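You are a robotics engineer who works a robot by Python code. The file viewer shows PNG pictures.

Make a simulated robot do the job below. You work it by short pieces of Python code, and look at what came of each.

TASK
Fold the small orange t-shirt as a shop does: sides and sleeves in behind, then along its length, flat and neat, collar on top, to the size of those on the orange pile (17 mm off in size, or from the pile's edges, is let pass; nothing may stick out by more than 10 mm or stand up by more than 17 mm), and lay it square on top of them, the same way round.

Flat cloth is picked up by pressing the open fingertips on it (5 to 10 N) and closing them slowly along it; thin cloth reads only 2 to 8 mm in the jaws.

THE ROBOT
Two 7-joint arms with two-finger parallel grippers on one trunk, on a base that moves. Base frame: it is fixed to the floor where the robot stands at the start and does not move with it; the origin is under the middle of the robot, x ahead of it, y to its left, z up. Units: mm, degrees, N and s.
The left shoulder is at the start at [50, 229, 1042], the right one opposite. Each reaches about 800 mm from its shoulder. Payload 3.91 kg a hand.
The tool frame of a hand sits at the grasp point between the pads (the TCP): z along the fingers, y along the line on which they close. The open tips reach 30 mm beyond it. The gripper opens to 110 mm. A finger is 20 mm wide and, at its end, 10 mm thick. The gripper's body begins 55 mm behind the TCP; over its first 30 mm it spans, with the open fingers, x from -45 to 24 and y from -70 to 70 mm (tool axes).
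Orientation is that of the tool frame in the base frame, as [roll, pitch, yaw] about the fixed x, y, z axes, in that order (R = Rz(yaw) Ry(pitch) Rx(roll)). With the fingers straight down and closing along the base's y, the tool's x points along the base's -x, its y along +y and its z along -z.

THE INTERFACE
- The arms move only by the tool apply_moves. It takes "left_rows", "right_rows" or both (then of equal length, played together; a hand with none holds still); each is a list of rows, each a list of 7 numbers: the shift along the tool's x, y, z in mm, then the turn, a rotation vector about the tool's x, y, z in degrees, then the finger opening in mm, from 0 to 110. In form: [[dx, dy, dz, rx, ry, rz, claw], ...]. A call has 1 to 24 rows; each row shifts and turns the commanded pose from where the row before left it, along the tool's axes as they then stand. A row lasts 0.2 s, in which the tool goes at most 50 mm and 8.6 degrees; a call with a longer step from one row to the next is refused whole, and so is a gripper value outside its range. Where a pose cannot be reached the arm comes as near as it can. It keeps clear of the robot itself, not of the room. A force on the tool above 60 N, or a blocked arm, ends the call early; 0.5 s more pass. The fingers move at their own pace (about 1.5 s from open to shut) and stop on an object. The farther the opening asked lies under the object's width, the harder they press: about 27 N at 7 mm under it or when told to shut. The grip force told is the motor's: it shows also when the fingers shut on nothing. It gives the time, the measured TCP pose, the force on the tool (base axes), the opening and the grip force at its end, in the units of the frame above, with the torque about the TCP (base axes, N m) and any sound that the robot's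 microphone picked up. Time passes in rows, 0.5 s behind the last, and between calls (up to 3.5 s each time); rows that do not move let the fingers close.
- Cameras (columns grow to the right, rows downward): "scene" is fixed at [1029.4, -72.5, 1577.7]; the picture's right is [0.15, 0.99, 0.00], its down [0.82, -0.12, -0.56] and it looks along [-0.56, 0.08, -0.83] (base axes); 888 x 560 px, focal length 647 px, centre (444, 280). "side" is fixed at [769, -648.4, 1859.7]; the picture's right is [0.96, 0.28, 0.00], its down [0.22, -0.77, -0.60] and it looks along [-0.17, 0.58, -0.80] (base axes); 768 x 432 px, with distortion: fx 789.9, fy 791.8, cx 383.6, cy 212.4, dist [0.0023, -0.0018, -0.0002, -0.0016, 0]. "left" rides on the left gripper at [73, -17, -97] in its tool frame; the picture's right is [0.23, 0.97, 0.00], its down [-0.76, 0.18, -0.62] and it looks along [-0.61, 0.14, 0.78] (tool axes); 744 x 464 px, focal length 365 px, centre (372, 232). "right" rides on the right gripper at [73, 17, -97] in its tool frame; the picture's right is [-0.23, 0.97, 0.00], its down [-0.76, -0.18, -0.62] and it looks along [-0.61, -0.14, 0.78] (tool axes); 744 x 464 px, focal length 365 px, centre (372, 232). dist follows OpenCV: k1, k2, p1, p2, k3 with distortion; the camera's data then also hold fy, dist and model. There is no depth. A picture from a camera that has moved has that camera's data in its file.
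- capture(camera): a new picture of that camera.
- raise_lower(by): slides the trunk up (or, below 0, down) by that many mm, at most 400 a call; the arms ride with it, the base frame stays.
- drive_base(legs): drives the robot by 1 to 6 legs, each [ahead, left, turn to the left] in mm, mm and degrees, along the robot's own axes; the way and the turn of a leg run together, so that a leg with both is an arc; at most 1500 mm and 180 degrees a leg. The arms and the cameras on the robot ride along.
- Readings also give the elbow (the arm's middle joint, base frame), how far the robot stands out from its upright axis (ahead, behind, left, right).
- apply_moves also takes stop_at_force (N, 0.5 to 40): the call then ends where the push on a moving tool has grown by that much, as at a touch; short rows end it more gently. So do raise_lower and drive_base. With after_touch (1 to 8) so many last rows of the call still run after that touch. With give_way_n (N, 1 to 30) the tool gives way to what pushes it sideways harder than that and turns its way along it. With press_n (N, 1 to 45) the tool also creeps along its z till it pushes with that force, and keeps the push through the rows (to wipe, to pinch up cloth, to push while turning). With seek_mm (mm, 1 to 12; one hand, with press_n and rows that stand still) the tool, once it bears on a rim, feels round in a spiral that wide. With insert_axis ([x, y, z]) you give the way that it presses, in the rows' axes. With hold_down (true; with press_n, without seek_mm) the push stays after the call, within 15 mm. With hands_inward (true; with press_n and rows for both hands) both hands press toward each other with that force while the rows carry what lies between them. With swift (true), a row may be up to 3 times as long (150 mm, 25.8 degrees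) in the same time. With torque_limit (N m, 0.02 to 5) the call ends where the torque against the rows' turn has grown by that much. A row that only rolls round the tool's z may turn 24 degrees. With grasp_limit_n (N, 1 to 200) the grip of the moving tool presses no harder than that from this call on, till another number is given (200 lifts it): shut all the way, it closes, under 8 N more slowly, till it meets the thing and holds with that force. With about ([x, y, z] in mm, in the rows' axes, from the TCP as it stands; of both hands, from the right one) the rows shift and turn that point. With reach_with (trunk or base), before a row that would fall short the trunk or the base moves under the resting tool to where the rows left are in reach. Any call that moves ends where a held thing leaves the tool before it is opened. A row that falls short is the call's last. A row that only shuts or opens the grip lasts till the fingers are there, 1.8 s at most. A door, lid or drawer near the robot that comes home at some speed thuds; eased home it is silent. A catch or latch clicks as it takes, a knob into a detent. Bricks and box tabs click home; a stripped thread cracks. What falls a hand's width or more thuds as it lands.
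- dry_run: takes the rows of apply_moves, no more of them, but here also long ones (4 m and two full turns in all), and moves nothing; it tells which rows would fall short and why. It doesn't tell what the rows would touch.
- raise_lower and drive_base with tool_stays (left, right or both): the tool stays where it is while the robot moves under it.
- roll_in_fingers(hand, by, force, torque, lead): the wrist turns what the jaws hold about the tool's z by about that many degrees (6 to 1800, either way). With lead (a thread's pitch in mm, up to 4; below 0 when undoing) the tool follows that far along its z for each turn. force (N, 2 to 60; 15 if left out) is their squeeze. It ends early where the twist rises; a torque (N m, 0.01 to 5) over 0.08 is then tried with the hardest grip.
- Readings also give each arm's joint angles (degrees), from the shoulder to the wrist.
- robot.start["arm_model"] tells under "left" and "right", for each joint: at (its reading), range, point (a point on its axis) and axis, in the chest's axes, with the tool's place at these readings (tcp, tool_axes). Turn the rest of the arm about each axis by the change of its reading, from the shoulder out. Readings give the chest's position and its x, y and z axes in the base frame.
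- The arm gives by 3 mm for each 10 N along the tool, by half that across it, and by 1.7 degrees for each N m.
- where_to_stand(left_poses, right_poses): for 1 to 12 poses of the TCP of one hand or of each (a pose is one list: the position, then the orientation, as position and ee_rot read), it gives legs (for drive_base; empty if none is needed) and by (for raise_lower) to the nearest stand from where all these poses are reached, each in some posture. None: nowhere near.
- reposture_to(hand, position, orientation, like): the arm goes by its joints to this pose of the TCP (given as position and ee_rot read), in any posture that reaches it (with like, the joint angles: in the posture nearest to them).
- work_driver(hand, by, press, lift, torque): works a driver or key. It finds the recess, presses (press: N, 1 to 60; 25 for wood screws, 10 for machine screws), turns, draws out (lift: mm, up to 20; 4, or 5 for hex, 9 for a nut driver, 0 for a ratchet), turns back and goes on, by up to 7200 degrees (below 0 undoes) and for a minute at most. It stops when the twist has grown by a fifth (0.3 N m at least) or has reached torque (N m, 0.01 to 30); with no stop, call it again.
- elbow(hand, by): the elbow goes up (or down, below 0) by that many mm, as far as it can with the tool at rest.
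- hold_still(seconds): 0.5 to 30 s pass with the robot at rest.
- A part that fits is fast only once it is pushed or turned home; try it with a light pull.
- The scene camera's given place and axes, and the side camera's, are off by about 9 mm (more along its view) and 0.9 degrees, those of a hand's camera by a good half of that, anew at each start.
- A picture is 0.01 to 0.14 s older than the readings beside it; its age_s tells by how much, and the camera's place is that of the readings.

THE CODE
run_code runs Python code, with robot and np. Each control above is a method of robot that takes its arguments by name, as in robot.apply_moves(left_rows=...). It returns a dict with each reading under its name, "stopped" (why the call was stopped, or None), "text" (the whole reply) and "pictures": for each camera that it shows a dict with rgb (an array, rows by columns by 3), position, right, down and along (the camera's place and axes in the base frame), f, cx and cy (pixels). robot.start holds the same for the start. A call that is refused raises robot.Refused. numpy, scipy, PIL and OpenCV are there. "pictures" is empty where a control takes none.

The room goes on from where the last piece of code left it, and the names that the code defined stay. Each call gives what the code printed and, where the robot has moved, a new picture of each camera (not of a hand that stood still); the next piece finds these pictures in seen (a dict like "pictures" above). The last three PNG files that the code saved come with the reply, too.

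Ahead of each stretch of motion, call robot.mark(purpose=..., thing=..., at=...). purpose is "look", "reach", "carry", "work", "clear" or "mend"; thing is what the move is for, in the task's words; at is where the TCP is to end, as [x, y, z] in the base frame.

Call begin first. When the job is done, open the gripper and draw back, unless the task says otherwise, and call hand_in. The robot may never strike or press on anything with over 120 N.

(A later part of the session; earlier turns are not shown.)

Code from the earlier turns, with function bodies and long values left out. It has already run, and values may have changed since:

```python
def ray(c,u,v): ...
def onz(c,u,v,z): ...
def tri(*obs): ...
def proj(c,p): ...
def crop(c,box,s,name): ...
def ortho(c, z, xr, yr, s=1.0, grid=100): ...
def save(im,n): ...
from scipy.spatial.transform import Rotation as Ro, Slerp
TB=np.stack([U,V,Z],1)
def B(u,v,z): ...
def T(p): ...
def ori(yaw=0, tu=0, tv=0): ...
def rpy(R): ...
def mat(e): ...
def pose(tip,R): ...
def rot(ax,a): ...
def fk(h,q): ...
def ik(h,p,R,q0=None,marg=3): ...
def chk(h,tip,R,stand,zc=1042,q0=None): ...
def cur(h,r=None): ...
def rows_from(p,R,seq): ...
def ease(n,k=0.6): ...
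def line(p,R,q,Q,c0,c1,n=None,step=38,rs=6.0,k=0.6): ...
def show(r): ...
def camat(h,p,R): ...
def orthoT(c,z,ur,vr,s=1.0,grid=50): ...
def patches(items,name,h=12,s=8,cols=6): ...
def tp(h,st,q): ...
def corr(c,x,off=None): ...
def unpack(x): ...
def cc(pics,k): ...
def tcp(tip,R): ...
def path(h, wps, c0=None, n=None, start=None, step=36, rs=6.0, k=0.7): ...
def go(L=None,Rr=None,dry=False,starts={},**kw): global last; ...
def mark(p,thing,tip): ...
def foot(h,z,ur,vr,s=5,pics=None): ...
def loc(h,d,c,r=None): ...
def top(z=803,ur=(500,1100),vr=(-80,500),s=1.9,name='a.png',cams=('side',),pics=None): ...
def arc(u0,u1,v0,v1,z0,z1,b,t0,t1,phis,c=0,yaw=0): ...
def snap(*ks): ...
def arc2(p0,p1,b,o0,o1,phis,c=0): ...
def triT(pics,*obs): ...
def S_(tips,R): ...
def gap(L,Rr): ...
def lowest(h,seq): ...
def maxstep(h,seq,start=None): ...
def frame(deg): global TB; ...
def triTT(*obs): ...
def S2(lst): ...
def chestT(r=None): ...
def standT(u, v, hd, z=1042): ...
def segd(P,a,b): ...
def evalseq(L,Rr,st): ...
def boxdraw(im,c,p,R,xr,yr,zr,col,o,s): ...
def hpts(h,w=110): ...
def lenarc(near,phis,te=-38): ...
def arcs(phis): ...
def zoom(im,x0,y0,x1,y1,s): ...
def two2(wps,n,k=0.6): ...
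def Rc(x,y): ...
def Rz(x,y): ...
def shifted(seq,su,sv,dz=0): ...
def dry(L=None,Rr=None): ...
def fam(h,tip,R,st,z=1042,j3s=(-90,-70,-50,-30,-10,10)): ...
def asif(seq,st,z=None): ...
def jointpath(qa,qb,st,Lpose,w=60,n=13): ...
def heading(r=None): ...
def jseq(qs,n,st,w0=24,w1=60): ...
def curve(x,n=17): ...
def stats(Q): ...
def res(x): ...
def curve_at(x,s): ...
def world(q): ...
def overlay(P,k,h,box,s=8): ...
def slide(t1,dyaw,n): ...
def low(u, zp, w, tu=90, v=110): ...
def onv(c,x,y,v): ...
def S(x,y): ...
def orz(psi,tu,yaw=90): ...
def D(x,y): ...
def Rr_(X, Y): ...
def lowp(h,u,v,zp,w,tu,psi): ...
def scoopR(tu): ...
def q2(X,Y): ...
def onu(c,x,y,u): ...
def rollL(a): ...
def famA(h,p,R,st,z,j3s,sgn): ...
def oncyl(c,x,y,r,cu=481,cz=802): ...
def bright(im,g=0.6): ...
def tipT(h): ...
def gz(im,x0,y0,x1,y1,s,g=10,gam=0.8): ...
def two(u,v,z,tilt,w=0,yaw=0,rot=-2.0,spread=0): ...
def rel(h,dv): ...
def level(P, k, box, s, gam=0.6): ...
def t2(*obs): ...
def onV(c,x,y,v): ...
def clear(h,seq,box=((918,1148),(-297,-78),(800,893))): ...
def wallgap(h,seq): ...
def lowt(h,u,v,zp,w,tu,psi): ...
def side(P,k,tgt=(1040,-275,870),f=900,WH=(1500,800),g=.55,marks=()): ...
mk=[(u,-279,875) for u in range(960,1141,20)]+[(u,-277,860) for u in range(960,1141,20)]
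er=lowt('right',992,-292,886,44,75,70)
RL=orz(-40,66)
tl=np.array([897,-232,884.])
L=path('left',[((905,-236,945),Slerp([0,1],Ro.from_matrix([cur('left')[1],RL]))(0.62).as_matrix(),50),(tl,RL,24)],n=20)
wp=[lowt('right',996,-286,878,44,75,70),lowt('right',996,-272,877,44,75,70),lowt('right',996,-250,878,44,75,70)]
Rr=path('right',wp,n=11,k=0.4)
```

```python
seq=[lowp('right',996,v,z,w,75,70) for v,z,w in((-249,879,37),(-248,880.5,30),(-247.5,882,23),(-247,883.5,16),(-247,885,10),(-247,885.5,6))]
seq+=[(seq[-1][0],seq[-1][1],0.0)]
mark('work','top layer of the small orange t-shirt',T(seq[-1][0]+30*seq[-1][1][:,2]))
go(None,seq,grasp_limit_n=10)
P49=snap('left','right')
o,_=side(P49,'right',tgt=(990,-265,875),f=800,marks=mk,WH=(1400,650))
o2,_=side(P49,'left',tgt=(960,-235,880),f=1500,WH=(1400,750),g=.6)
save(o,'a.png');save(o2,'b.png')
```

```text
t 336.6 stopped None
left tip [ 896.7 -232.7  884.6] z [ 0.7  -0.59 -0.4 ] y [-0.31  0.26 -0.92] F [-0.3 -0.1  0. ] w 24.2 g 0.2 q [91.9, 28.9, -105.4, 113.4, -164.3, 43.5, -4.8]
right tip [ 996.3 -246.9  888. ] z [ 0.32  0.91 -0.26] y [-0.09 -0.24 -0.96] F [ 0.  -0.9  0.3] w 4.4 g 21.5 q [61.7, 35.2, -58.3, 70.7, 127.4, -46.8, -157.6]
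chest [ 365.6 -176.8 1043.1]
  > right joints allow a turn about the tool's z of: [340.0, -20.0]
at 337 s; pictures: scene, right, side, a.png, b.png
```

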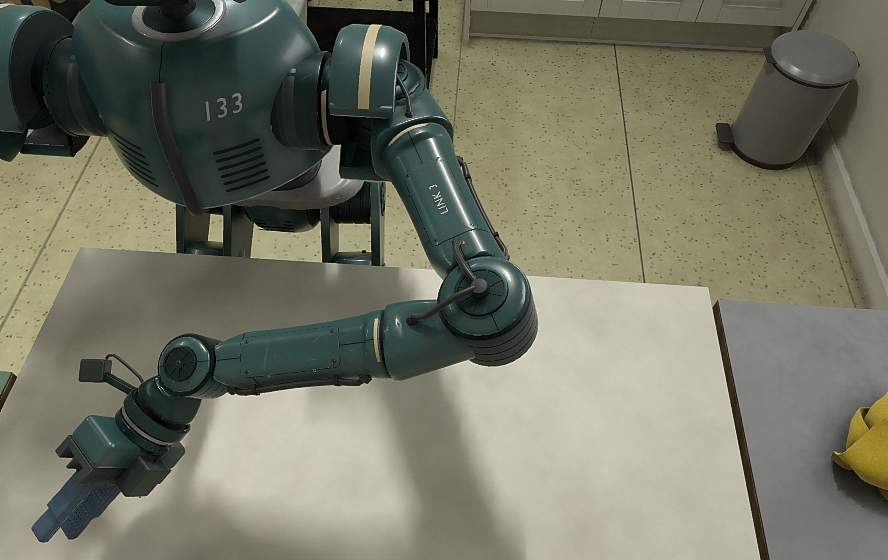

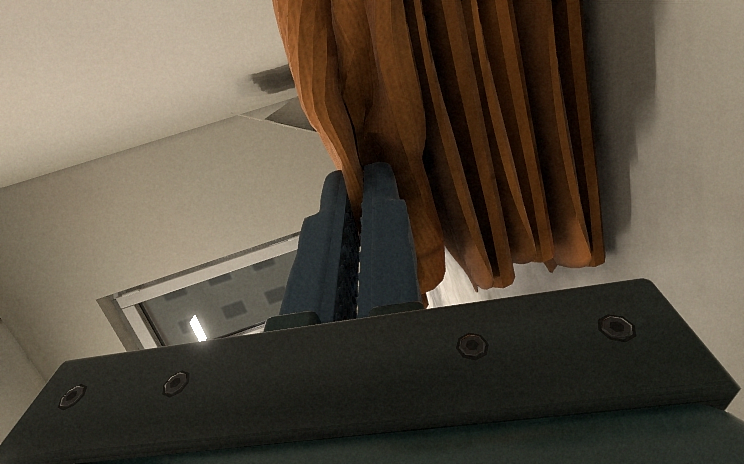

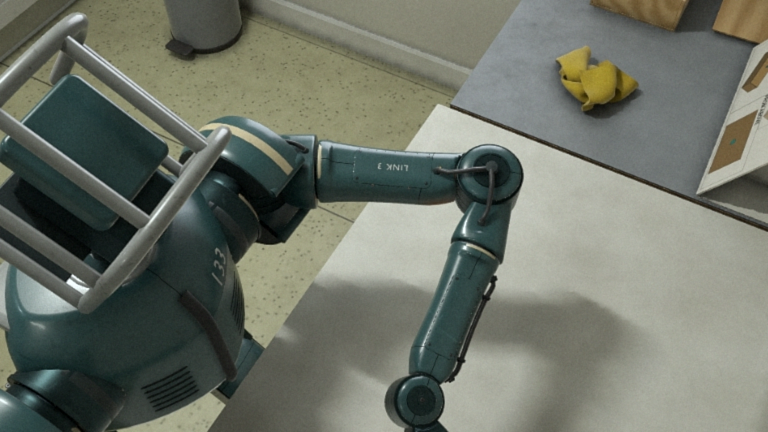

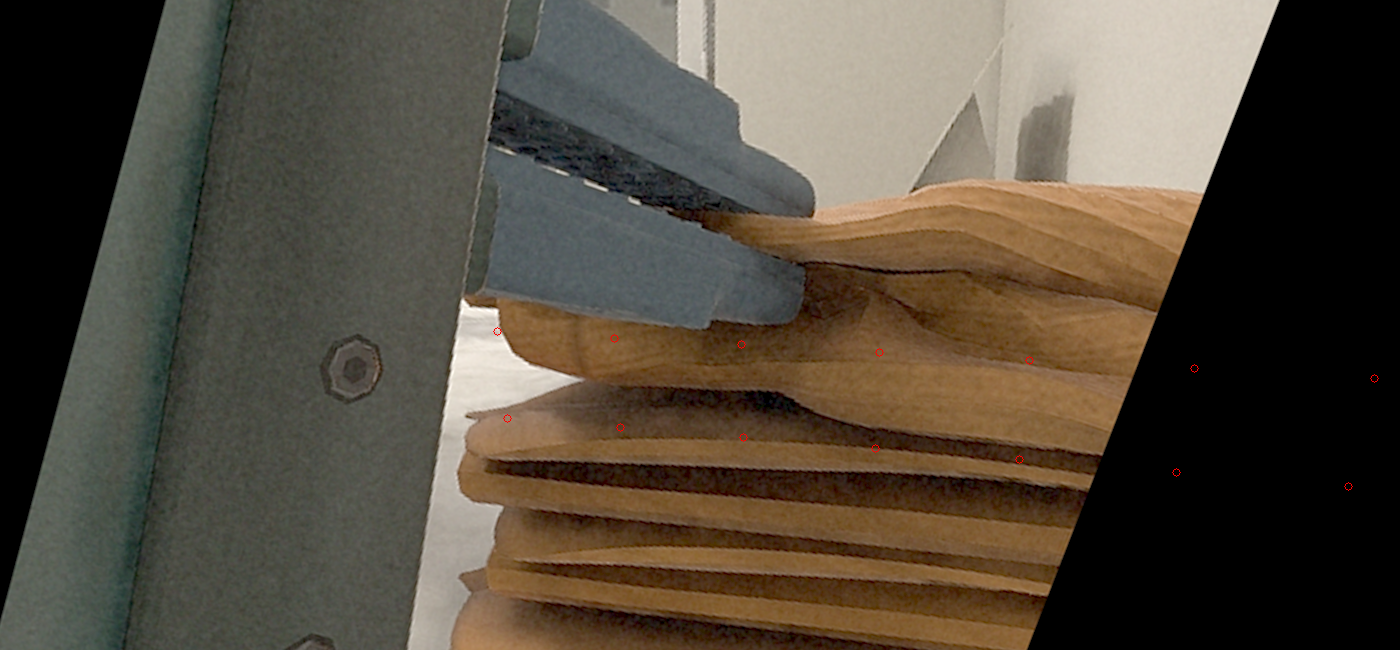

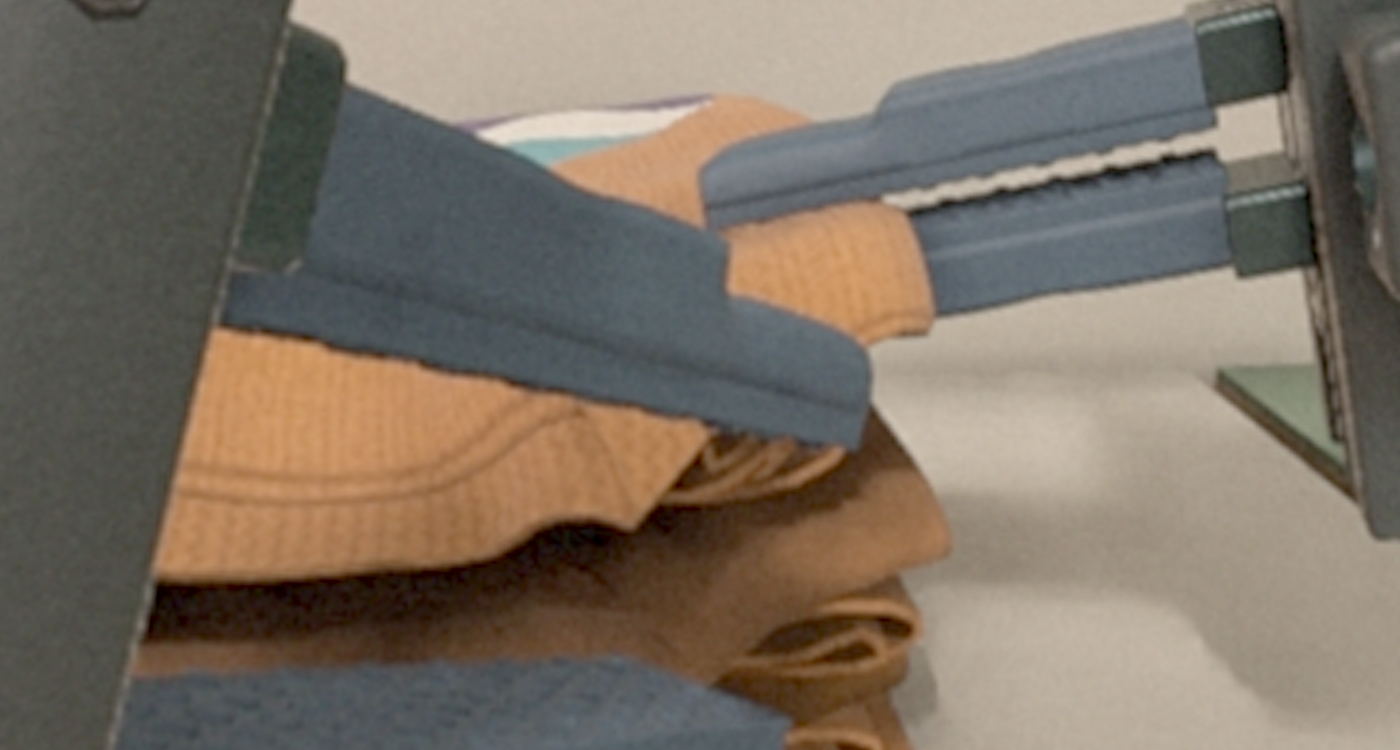

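```python
Ry=lambda a:TB@Ro.from_euler('y',a,degrees=True).as_matrix()@TB.T
RR=Ry(18)@orz(70,63)
tr=np.array([1003,-246,938.])
Rr=path('right',[(tr,RR,0)],c0=0,n=10)
L=path('left',[((897,-222,890),orz(-40,66),44)],n=10)
print(gap(L,Rr),clear('left',L))
mark('work','top layer of the small orange t-shirt',tr)
if go(L,Rr):
    P50=snap('left','right')
    o,V50=side(P50,'right',tgt=(1010,-245,885),f=800,marks=mk,WH=(1400,750),g=.45)
    o2,V50l=side(P50,'left',tgt=(960,-235,885),f=1500,WH=(1400,900),g=.5)
    save(o,'a.png');save(o2,'b.png')
```

```text
[73. 75. 77. 79. 79. 79. 79. 80. 81. 81.] [11. 12. 12. 13. 14. 15. 16. 17. 18. 19.]
t 339.1 stopped None
left tip [ 896.8 -222.1  890.1] z [ 0.7  -0.59 -0.41] y [-0.32  0.26 -0.91] F [-0.6 -0.  -0.1] w 44.2 g 0.2 q [93.1, 30.9, -105.5, 114.5, -162.5, 42.4, -5.7]
right tip [1002.8 -245.4  937.7] z [ 0.15  0.83 -0.53] y [-0.43 -0.43 -0.8 ] F [-0.1 -0.   0.2] w 4.6 g 12.0 q [81.1, 28.6, -68.2, 56.9, 122.4, -67.0, -130.3]
chest [ 365.6 -176.8 1043.1]
  > left joints allow a turn about the tool's z of: [170.0, -270.0]
  > right joints allow a turn about the tool's z of: [320.0, -40.0]
at 339 s; pictures: scene, right, left, side, a.png, b.png
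```

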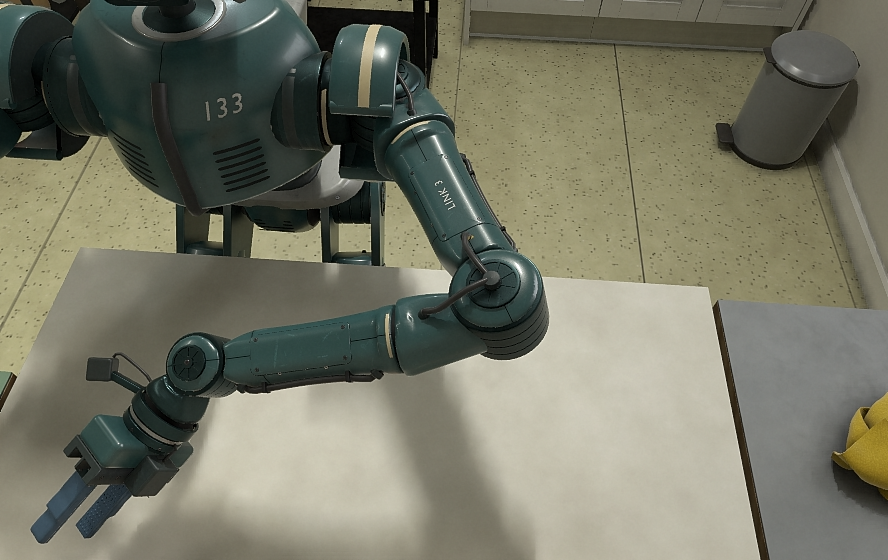

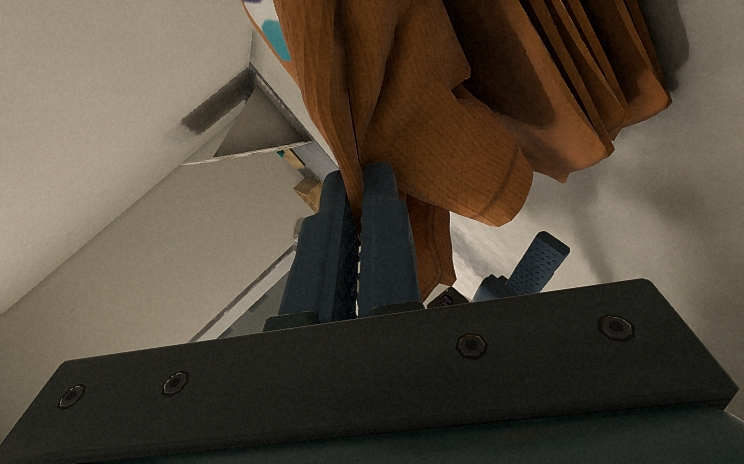

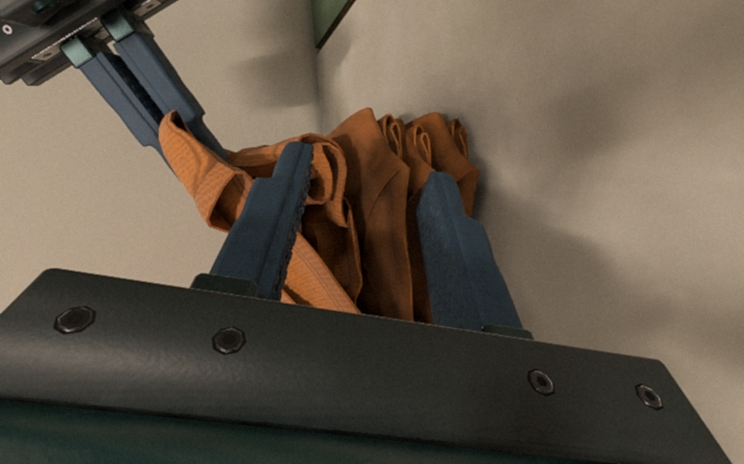

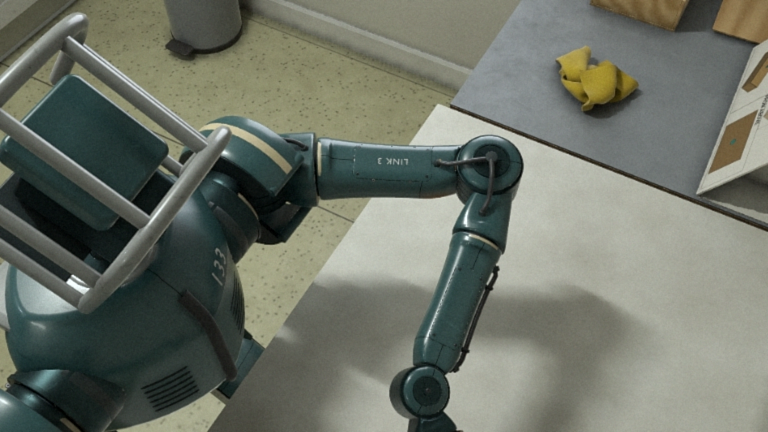

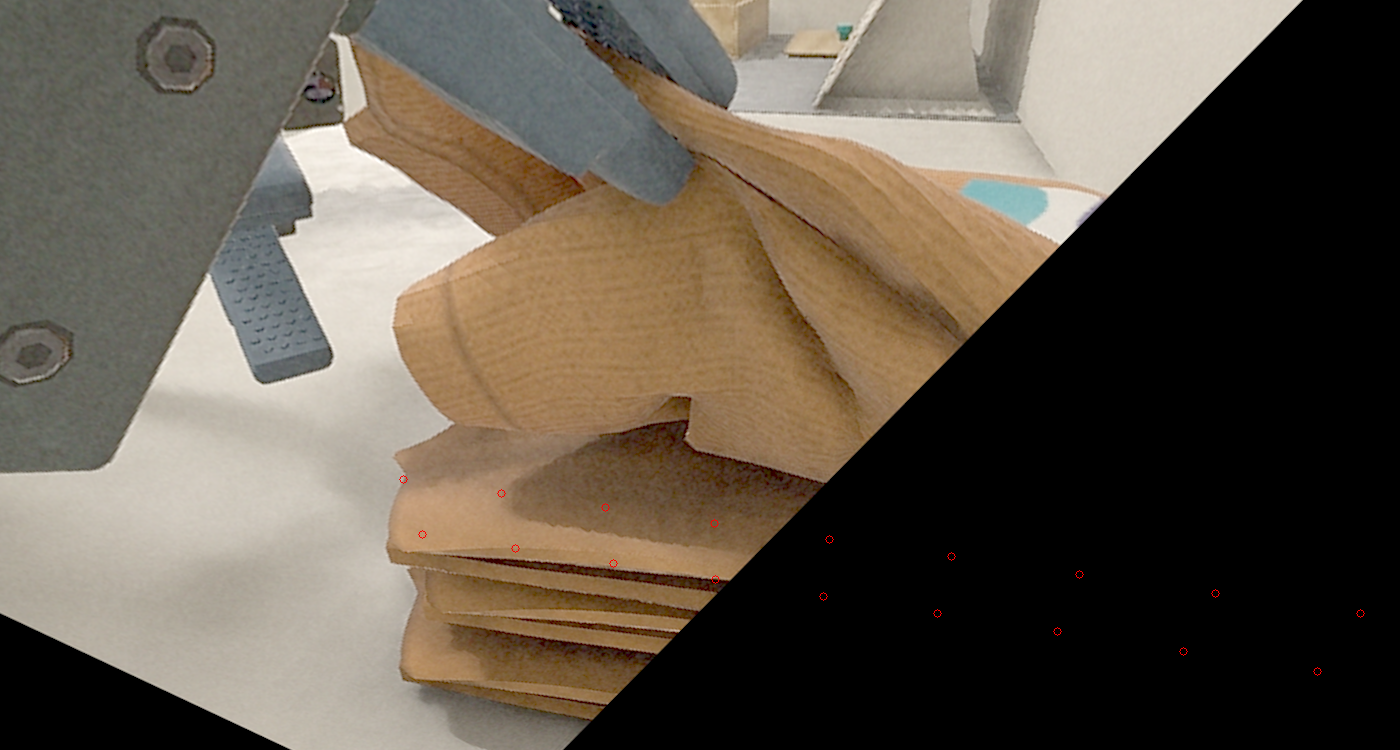

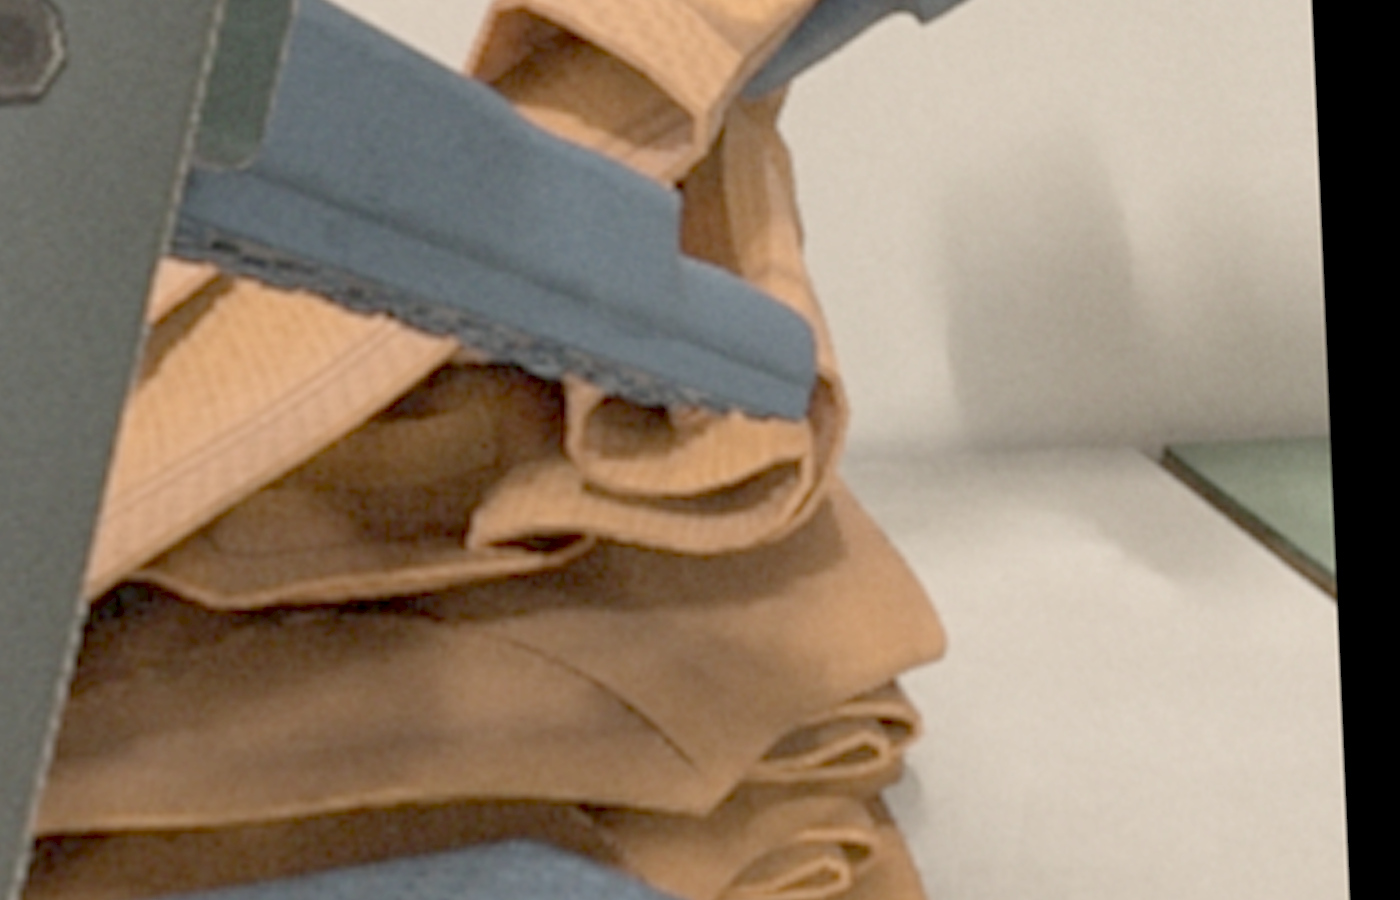

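```python
RR=Ry(6)@orz(70,82)
tr=np.array([1002,-244,934.])
Rr=path('right',[(tr,RR,0)],c0=0,n=5)
up=-(TB.T@RR[:,1])
for w in(9,13,13,13): Rr.append((tcp(tr+up*(w-4.5)/2,RR),RR,float(w)))
print(lowest('right',Rr))
mark('mend','small orange t-shirt',tr)
if go(None,Rr):
    P51=snap('left','right')
    o,_=side(P51,'right',tgt=(1000,-245,895),f=800,marks=mk,WH=(1400,750),g=.45)
    o2,_=side(P51,'left',tgt=(960,-235,900),f=1300,WH=(1300,900),g=.5)
    save(o,'a.png');save(o2,'b.png')
```

```text
[916.  905.8 894.2 884.7 879.8 882.  884.  884.  884. ]
t 340.9 stopped None
left tip [ 896.9 -221.9  890.1] z [ 0.7  -0.59 -0.41] y [-0.32  0.26 -0.91] F [-0.7 -0.2 -0.1] w 44.2 g 0.1 q [93.2, 31.0, -105.5, 114.6, -162.4, 42.4, -5.8]
right tip [1003.2 -243.3  938.1] z [ 0.32  0.93 -0.18] y [-0.15 -0.14 -0.98] F [ 0.   0.  -0.2] w 13.3 g 0.1 q [64.0, 33.9, -55.1, 69.7, 129.8, -48.4, -151.5]
chest [ 365.4 -176.7 1041.9]
  > right joints allow a turn about the tool's z of: [340.0, -20.0]
at 341 s; pictures: scene, right, side, a.png, b.png
```

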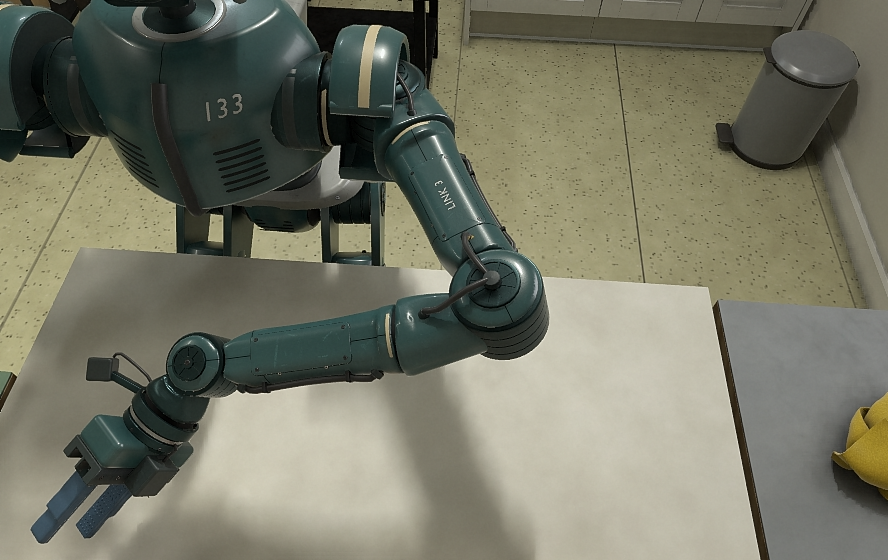

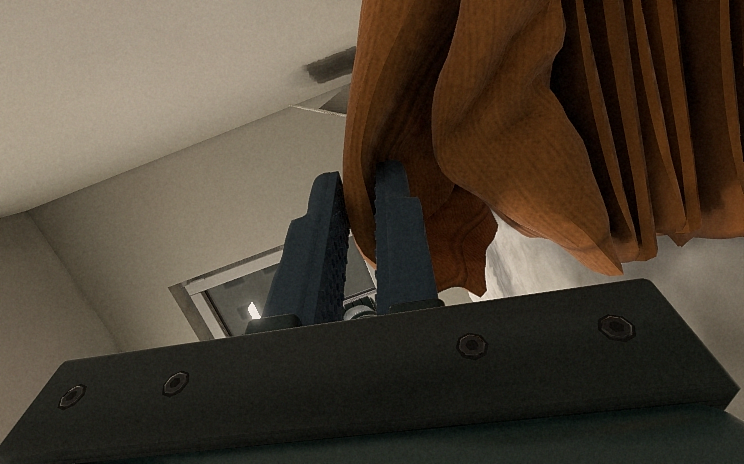

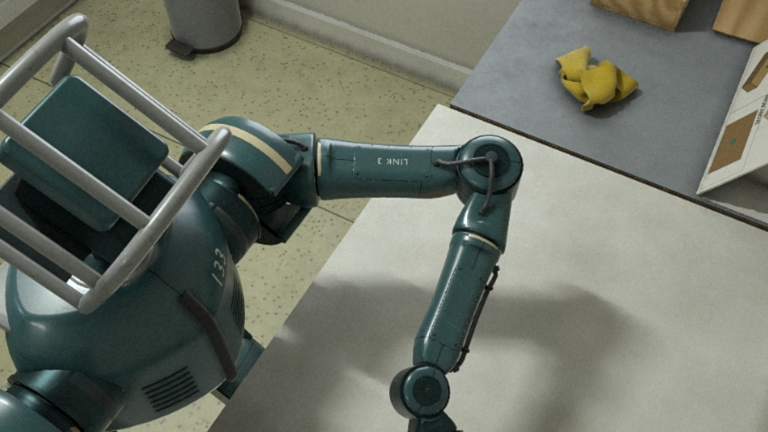

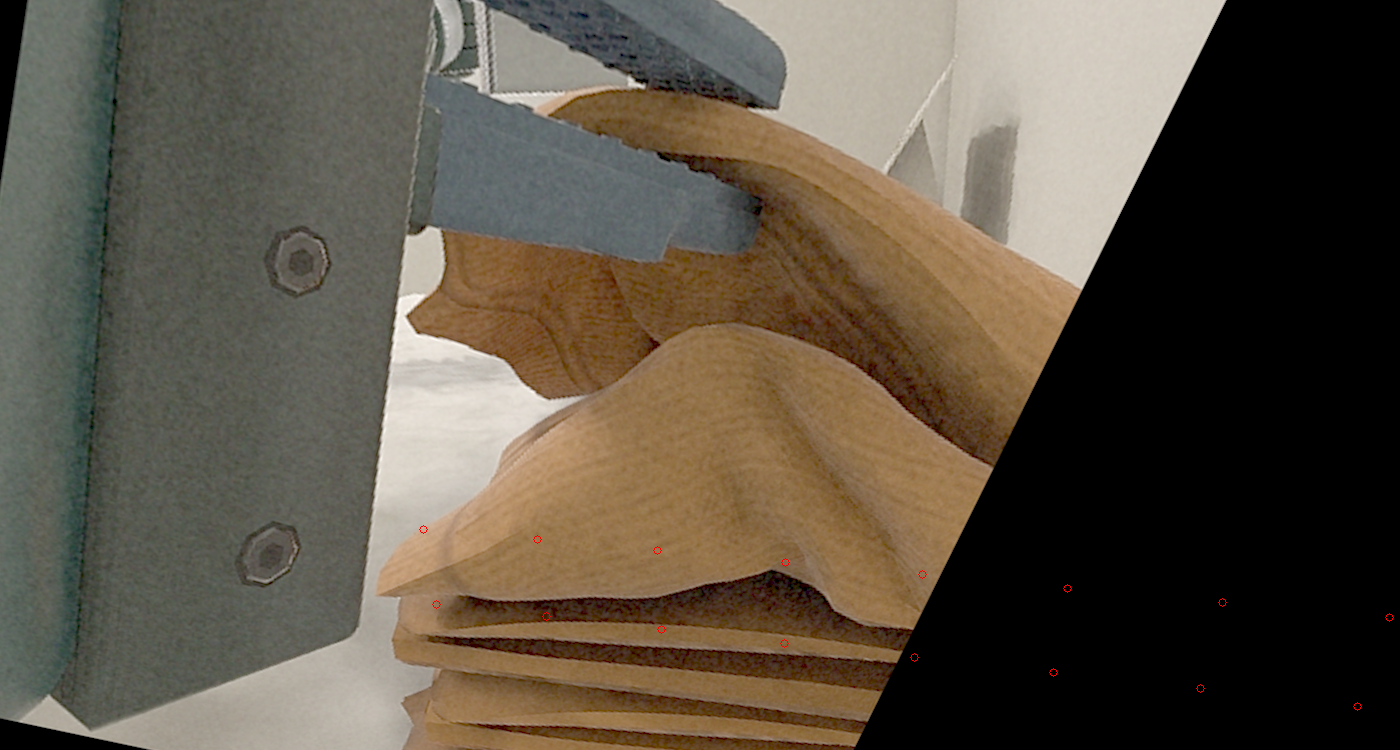

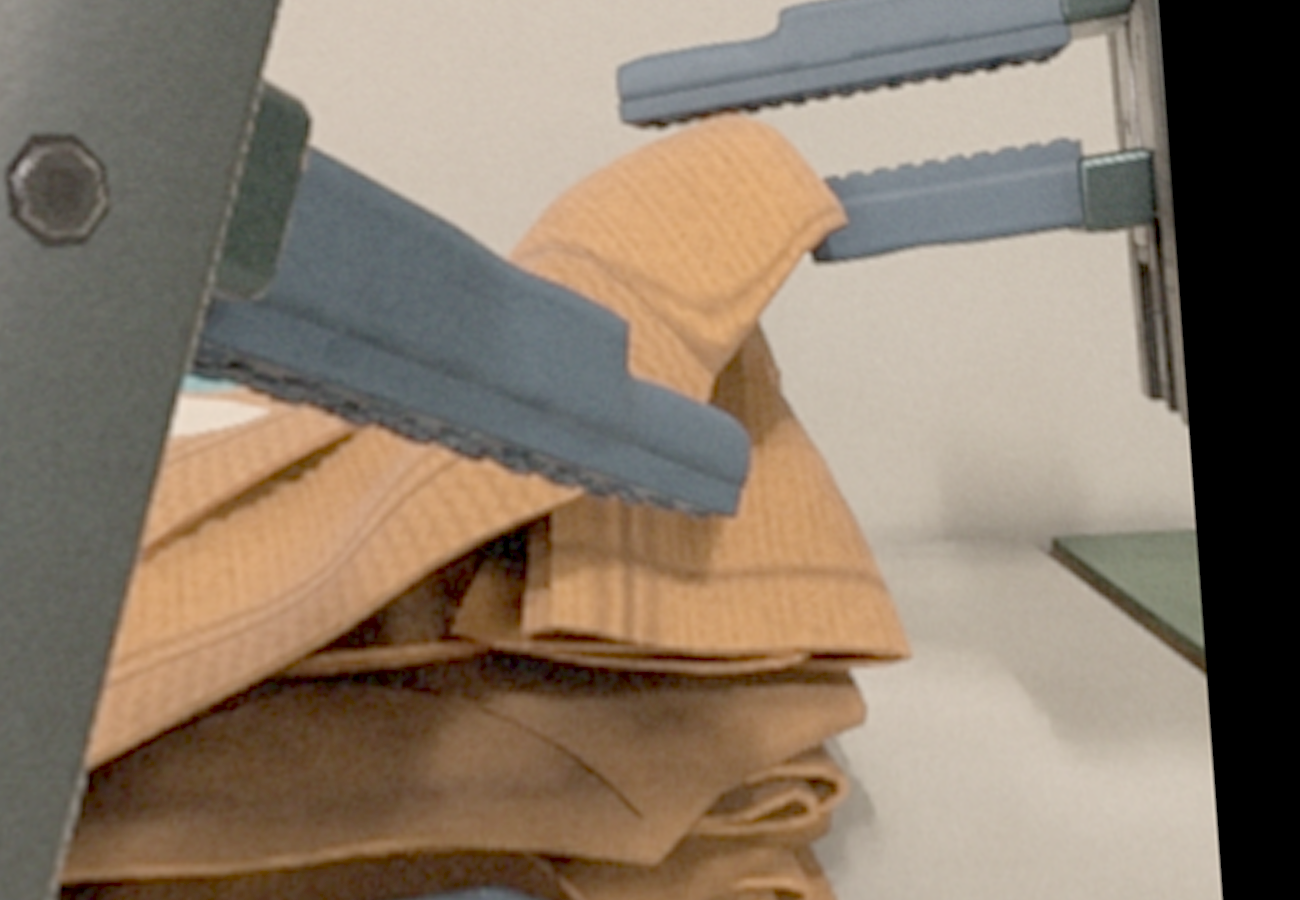

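```python
def sideR(h,psi,tu,roll):
    # finger direction by toe-in psi (unsigned) and tilt; roll turns the cloth about +v
    sg=1 if h=='right' else -1
    R=orz(sg*psi,tu);return R@Ro.from_euler('z',sg*roll,degrees=True).as_matrix()
def P_(tip,R,w): return (tcp(np.array(tip,float),R),R,w)
r0=P_((1003,-243,934),sideR('right',85,80,8),0)
print('R',dry(None,[r0])[:200])
for yawL in(0,180):
  for psi in(75,85):
    l0=P_((996,-110,886),sideR('left',psi,75,yawL),0)
    mid=P_((900,-60,900),Slerp([0,1],Ro.from_matrix([cur('left')[1],l0[1]]))(0.5).as_matrix(),0)
    print(yawL,psi,dry([mid,l0],None)[:260])
print([(j['range']) for j in robot.start['arm_model']['left']['joints']] if 'joints' in robot.start['arm_model']['left'] else robot.start['arm_model']['left'].keys())
```

```text
R every row is in reach
0 75 every row is in reach
0 85 every row is in reach
180 75 every row is in reach
180 85 every row is in reach
dict_keys(['at', 'range', 'point', 'axis', 'slides', 'tcp', 'tool_axes'])
at 341 s; pictures: scene, side
```

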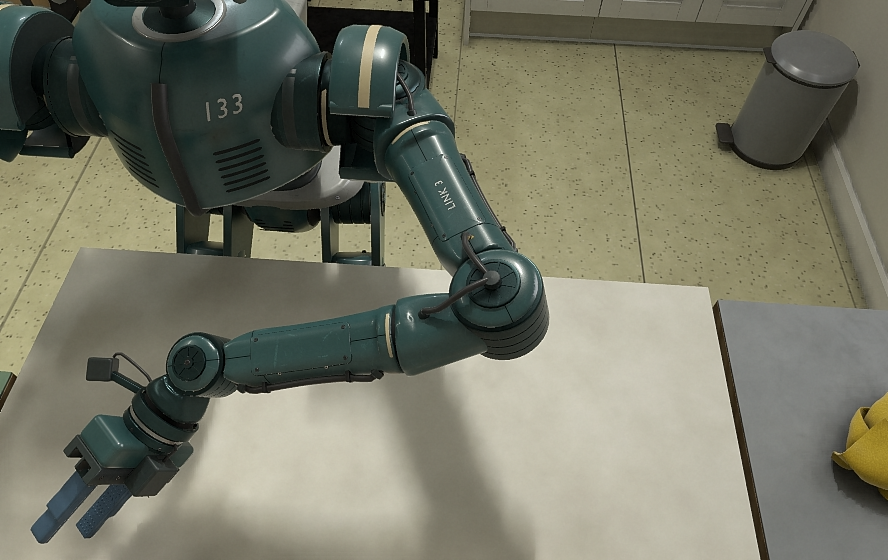

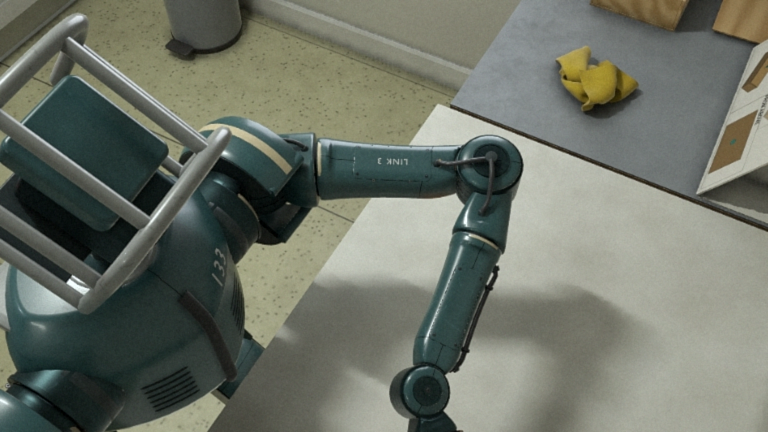

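```python
_,V51r=side(P51,'right',tgt=(1000,-245,895),f=800,WH=(1400,750))
_,V51l=side(P51,'left',tgt=(960,-235,900),f=1300,WH=(1300,900))
def tv(*obs):
    p,e=tri(*obs);return T(p).round(1),e
print('collar base',tv((V51r,442,290),(V51l,712,390)))
print('hem corner',tv((V51r,378,594),(V51l,908,657)))
print('flap inner corner',tv((V51r,500,460),(V51l,525,632)))
print('lump',tv((V51r,720,325),(V51l,745,320)))
def onU(c,x,y,u):
    o,d=ray(c,x,y);o=T(o);d=T(d);return (o+d*(u-o[0])/d[0]).round(1)
print('shoulder corner',onU(V51l,845,222,960),'collar tip',onV(V51r,408,315,-222),onV(V51r,408,315,-230))
print('hem edge',[onU(V51l,x,y,950) for x,y in((280,670),(455,635),(525,632),(625,645),(810,655),(908,657))])
for ps in(-25,-32,-40):
  for tu in(52,58):
    print(ps,tu,dry([P_((975,-238,930),orz(ps,tu),0),P_((985,-240,950),orz(ps,tu-8),0),P_((975,-245,885),orz(ps,tu),0)],None)[:150])
```

```text
collar base (array([ 947. , -242.6,  910.8]), [1.4, 1.4])
hem corner (array([ 952.3, -277.9,  864.1]), [2.8, 2.8])
flap inner corner (array([ 948.2, -217.6,  870.2]), [6.1, 6.1])
lump (array([1007. , -260.3,  909.7]), [2.0, 2.0])
shoulder corner [ 960.  -264.6  934.4] collar tip [ 925.8 -222.   900.2] [ 930.7 -230.   901.8]
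hem edge [array([ 950. , -178.7,  871.3]), array([ 950. , -204.3,  875.3]), array([ 950. , -214.7,  875.2]), array([ 950. , -229.8,  872.2]), array([ 950. , -258.8,  868.7]), array([ 950. , -274.7,  867.3])]
-25 52 every row is in reach
-25 58 every row is in reach
-32 52 every row is in reach
-32 58 every row is in reach
-40 52 every row is in reach
-40 58 every row is in reach
at 341 s; pictures: scene, side
```

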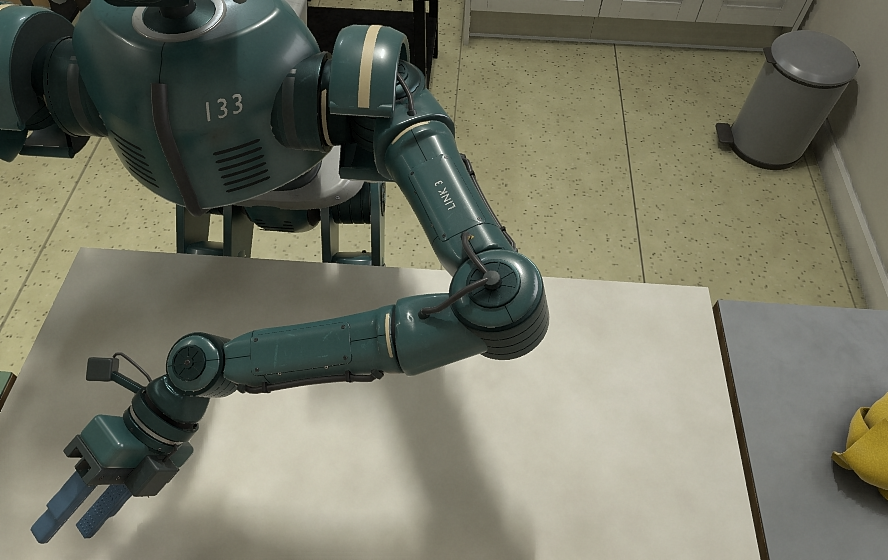

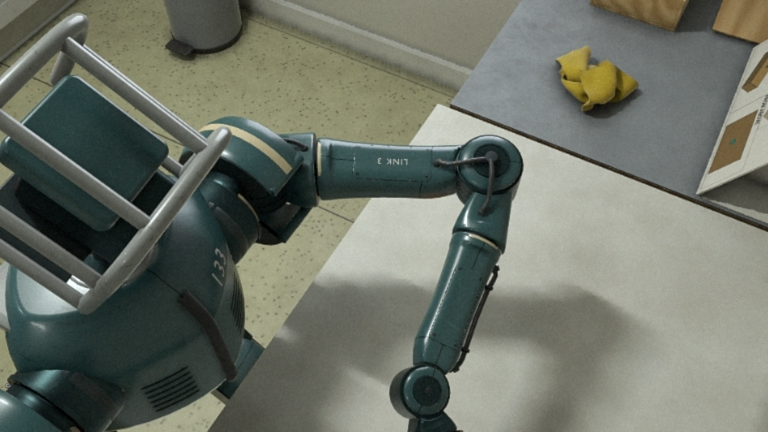

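```python
p,R=cur('right');tip=T(p+30*R[:,2]);up=-(TB.T@R[:,1])
s=[P_(tip-up*(13.3-w)/2,R,c) for w,c in((9,8.),(5,0.),(4.5,0.),(4.5,0.),(4.5,0.))]
RR=Ry(20)@orz(70,70);tr=np.array([1005,-246,942.])
Rr=s+path('right',[(tr,RR,0)],c0=0,n=8,start=s[-1][:2])
L=path('left',[((895,-212,935),orz(-28,58),44)],n=13)
print(gap(L,Rr),clear('left',L))
mark('mend','top layer of the small orange t-shirt',tr)
if go(L,Rr,grasp_limit_n=12):
    P52=snap('left','right')
    o,V52r=side(P52,'right',tgt=(985,-240,915),f=700,WH=(1400,800),g=.45)
    o2,V52l=side(P52,'left',tgt=(960,-230,920),f=1200,WH=(1300,900),g=.55)
    save(o,'a.png');save(o2,'b.png')
```

```text
[80. 81. 81. 81. 82. 82. 83. 84. 85. 86. 87. 88. 88.] [20. 22. 23. 23. 24. 25. 26. 27. 29. 32. 34. 36. 36.]
t 344.6 stopped None
left tip [ 895.6 -211.3  933.8] z [ 0.75 -0.4  -0.53] y [-0.47  0.25 -0.85] F [-0.1 -0.1  0. ] w 44.2 g 0.1 q [104.0, 25.8, -103.0, 115.1, -140.5, 58.0, -6.9]
right tip [1004.3 -246.3  942.2] z [ 0.19  0.88 -0.43] y [-0.43 -0.32 -0.84] F [ 0.  -0.2 -0.2] w 4.1 g 11.8 q [77.9, 30.8, -65.9, 59.7, 126.3, -62.4, -131.9]
chest [ 365.4 -176.7 1041.4]
  > left joints allow a turn about the tool's z of: [230.0, -230.0]
  > right joints allow a turn about the tool's z of: [320.0, -40.0]
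at 345 s; pictures: scene, right, left, side, a.png, b.png
```

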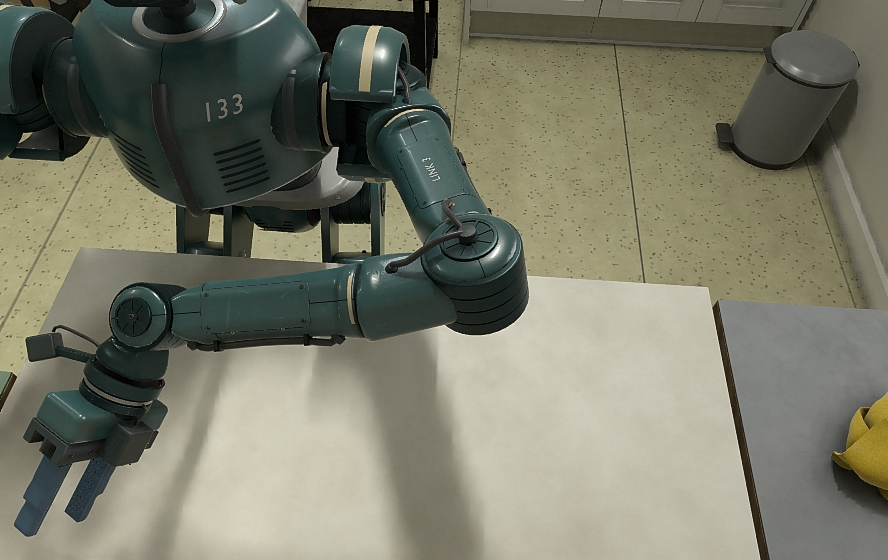

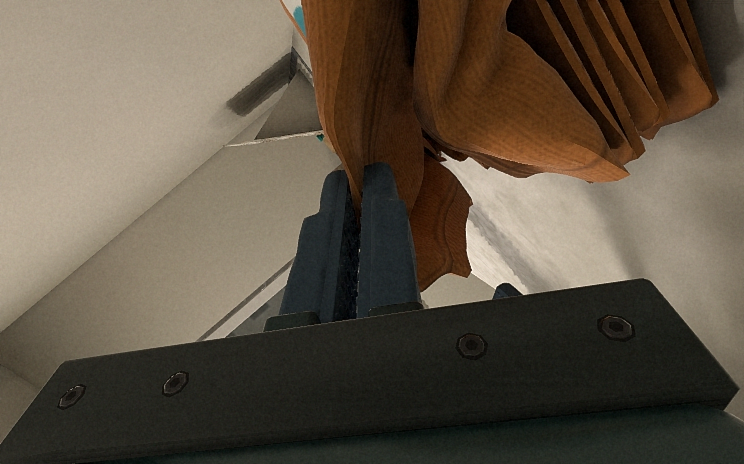

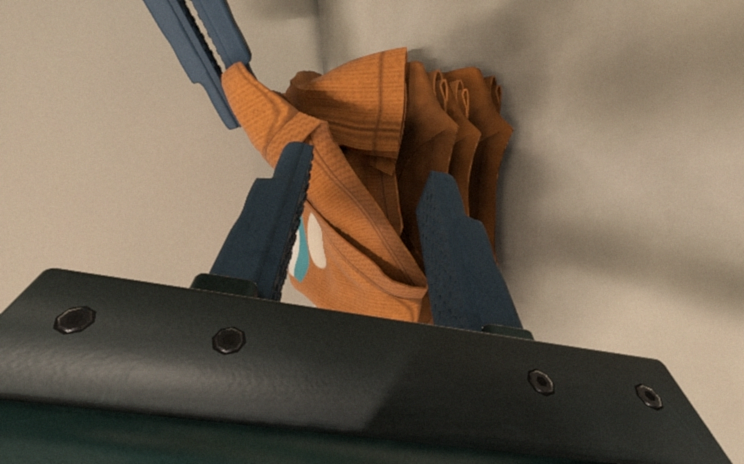

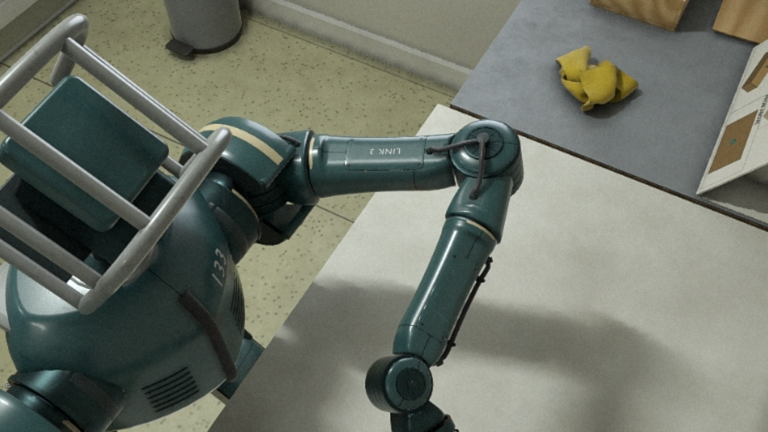

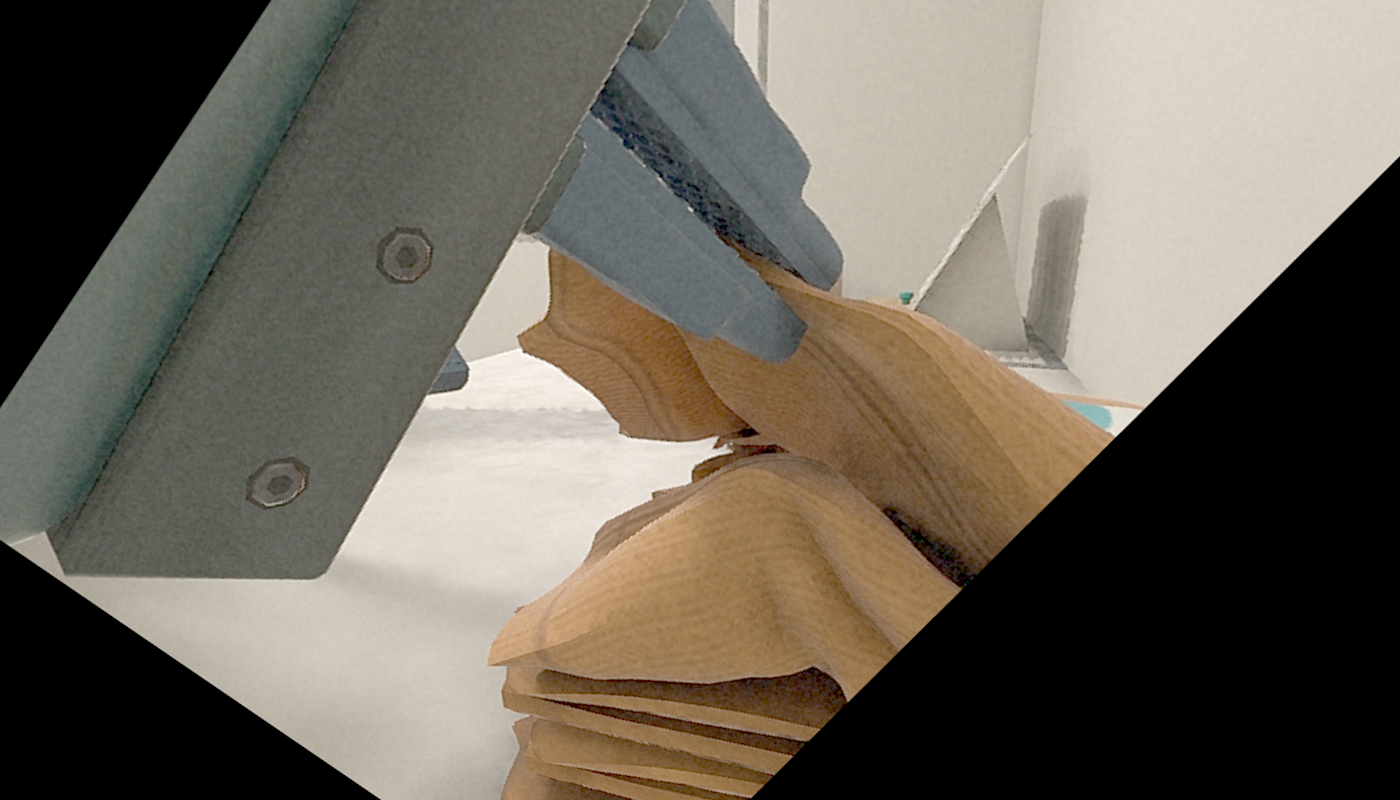

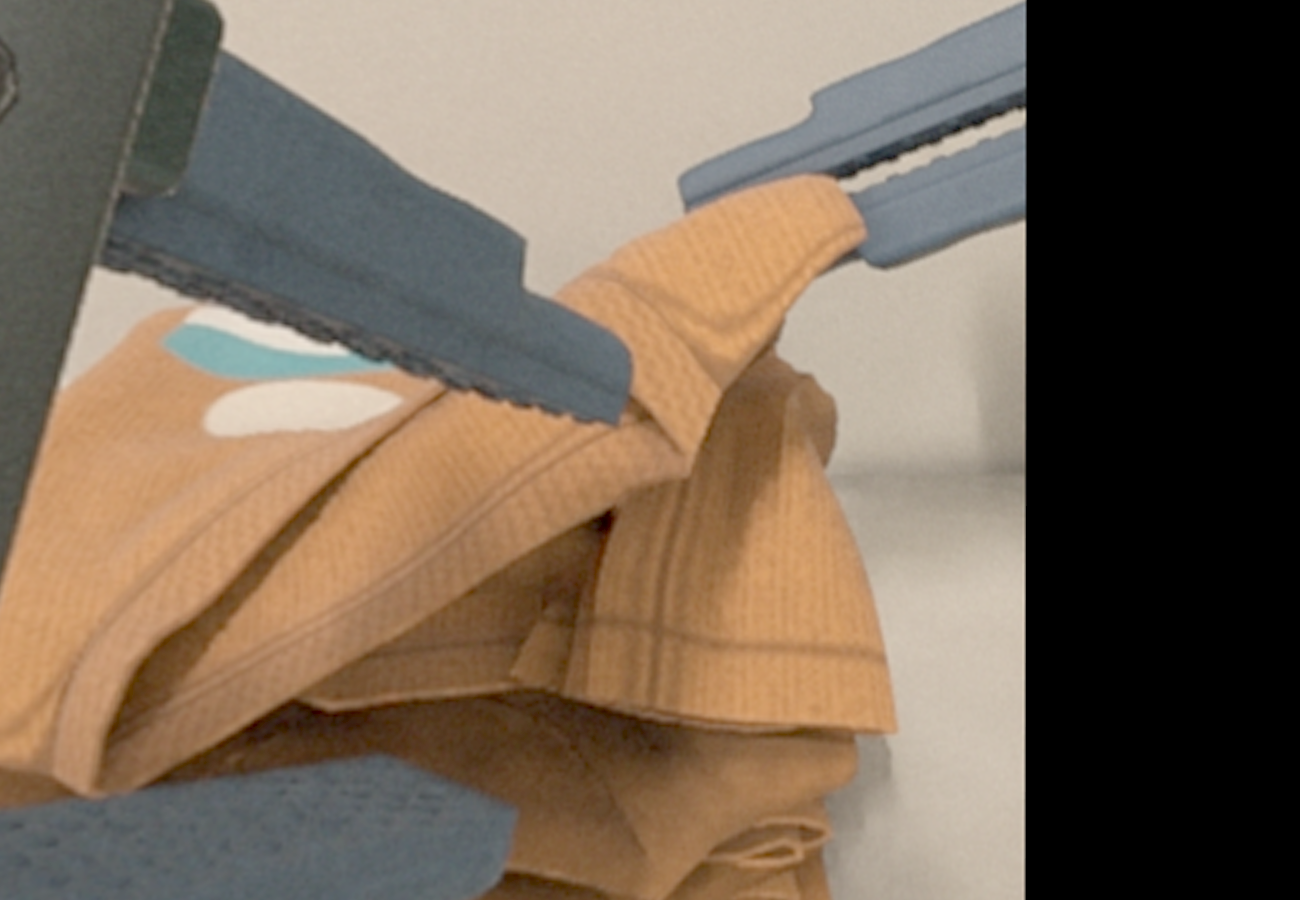

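```python
A={'tip':tv((V52r,518,337),(V52l,690,475)),'base':tv((V52r,548,318),(V52l,725,388)),'corner':tv((V52r,552,245),(V52l,865,232)),'hemc':tv((V52r,488,664),(V52l,897,733)),'lump':tv((V52r,770,456),(V52l,765,356))}
for k in A: print(k,A[k])
print('flap edge',onV(V52r,680,330,-247),onV(V52r,705,380,-232),onV(V52r,755,430,-200))
p,R=cur('right');print('right pad',T(p+30*R[:,2]),T(p+10*R[:,2]),TB.T@R[:,0])
```

```text
tip (array([ 934.5, -236.3,  927.6]), [0.8, 0.8])
base (array([ 947.9, -242.4,  934.8]), [1.9, 1.9])
corner (array([ 963.7, -265.4,  954. ]), [3.1, 3.1])
hemc (array([ 951.4, -278. ,  863.6]), [2.6, 2.6])
lump (array([1008.1, -256. ,  913.3]), [4.9, 4.9])
flap edge [ 982.7 -247.   932.4] [ 983.6 -232.   918.1] [ 988.3 -200.   896.8]
right pad [1004.25 -246.31  942.24] [1000.53 -263.99  950.81] [ 0.88 -0.34 -0.32]
at 345 s; pictures: none, as the robot has not moved
```

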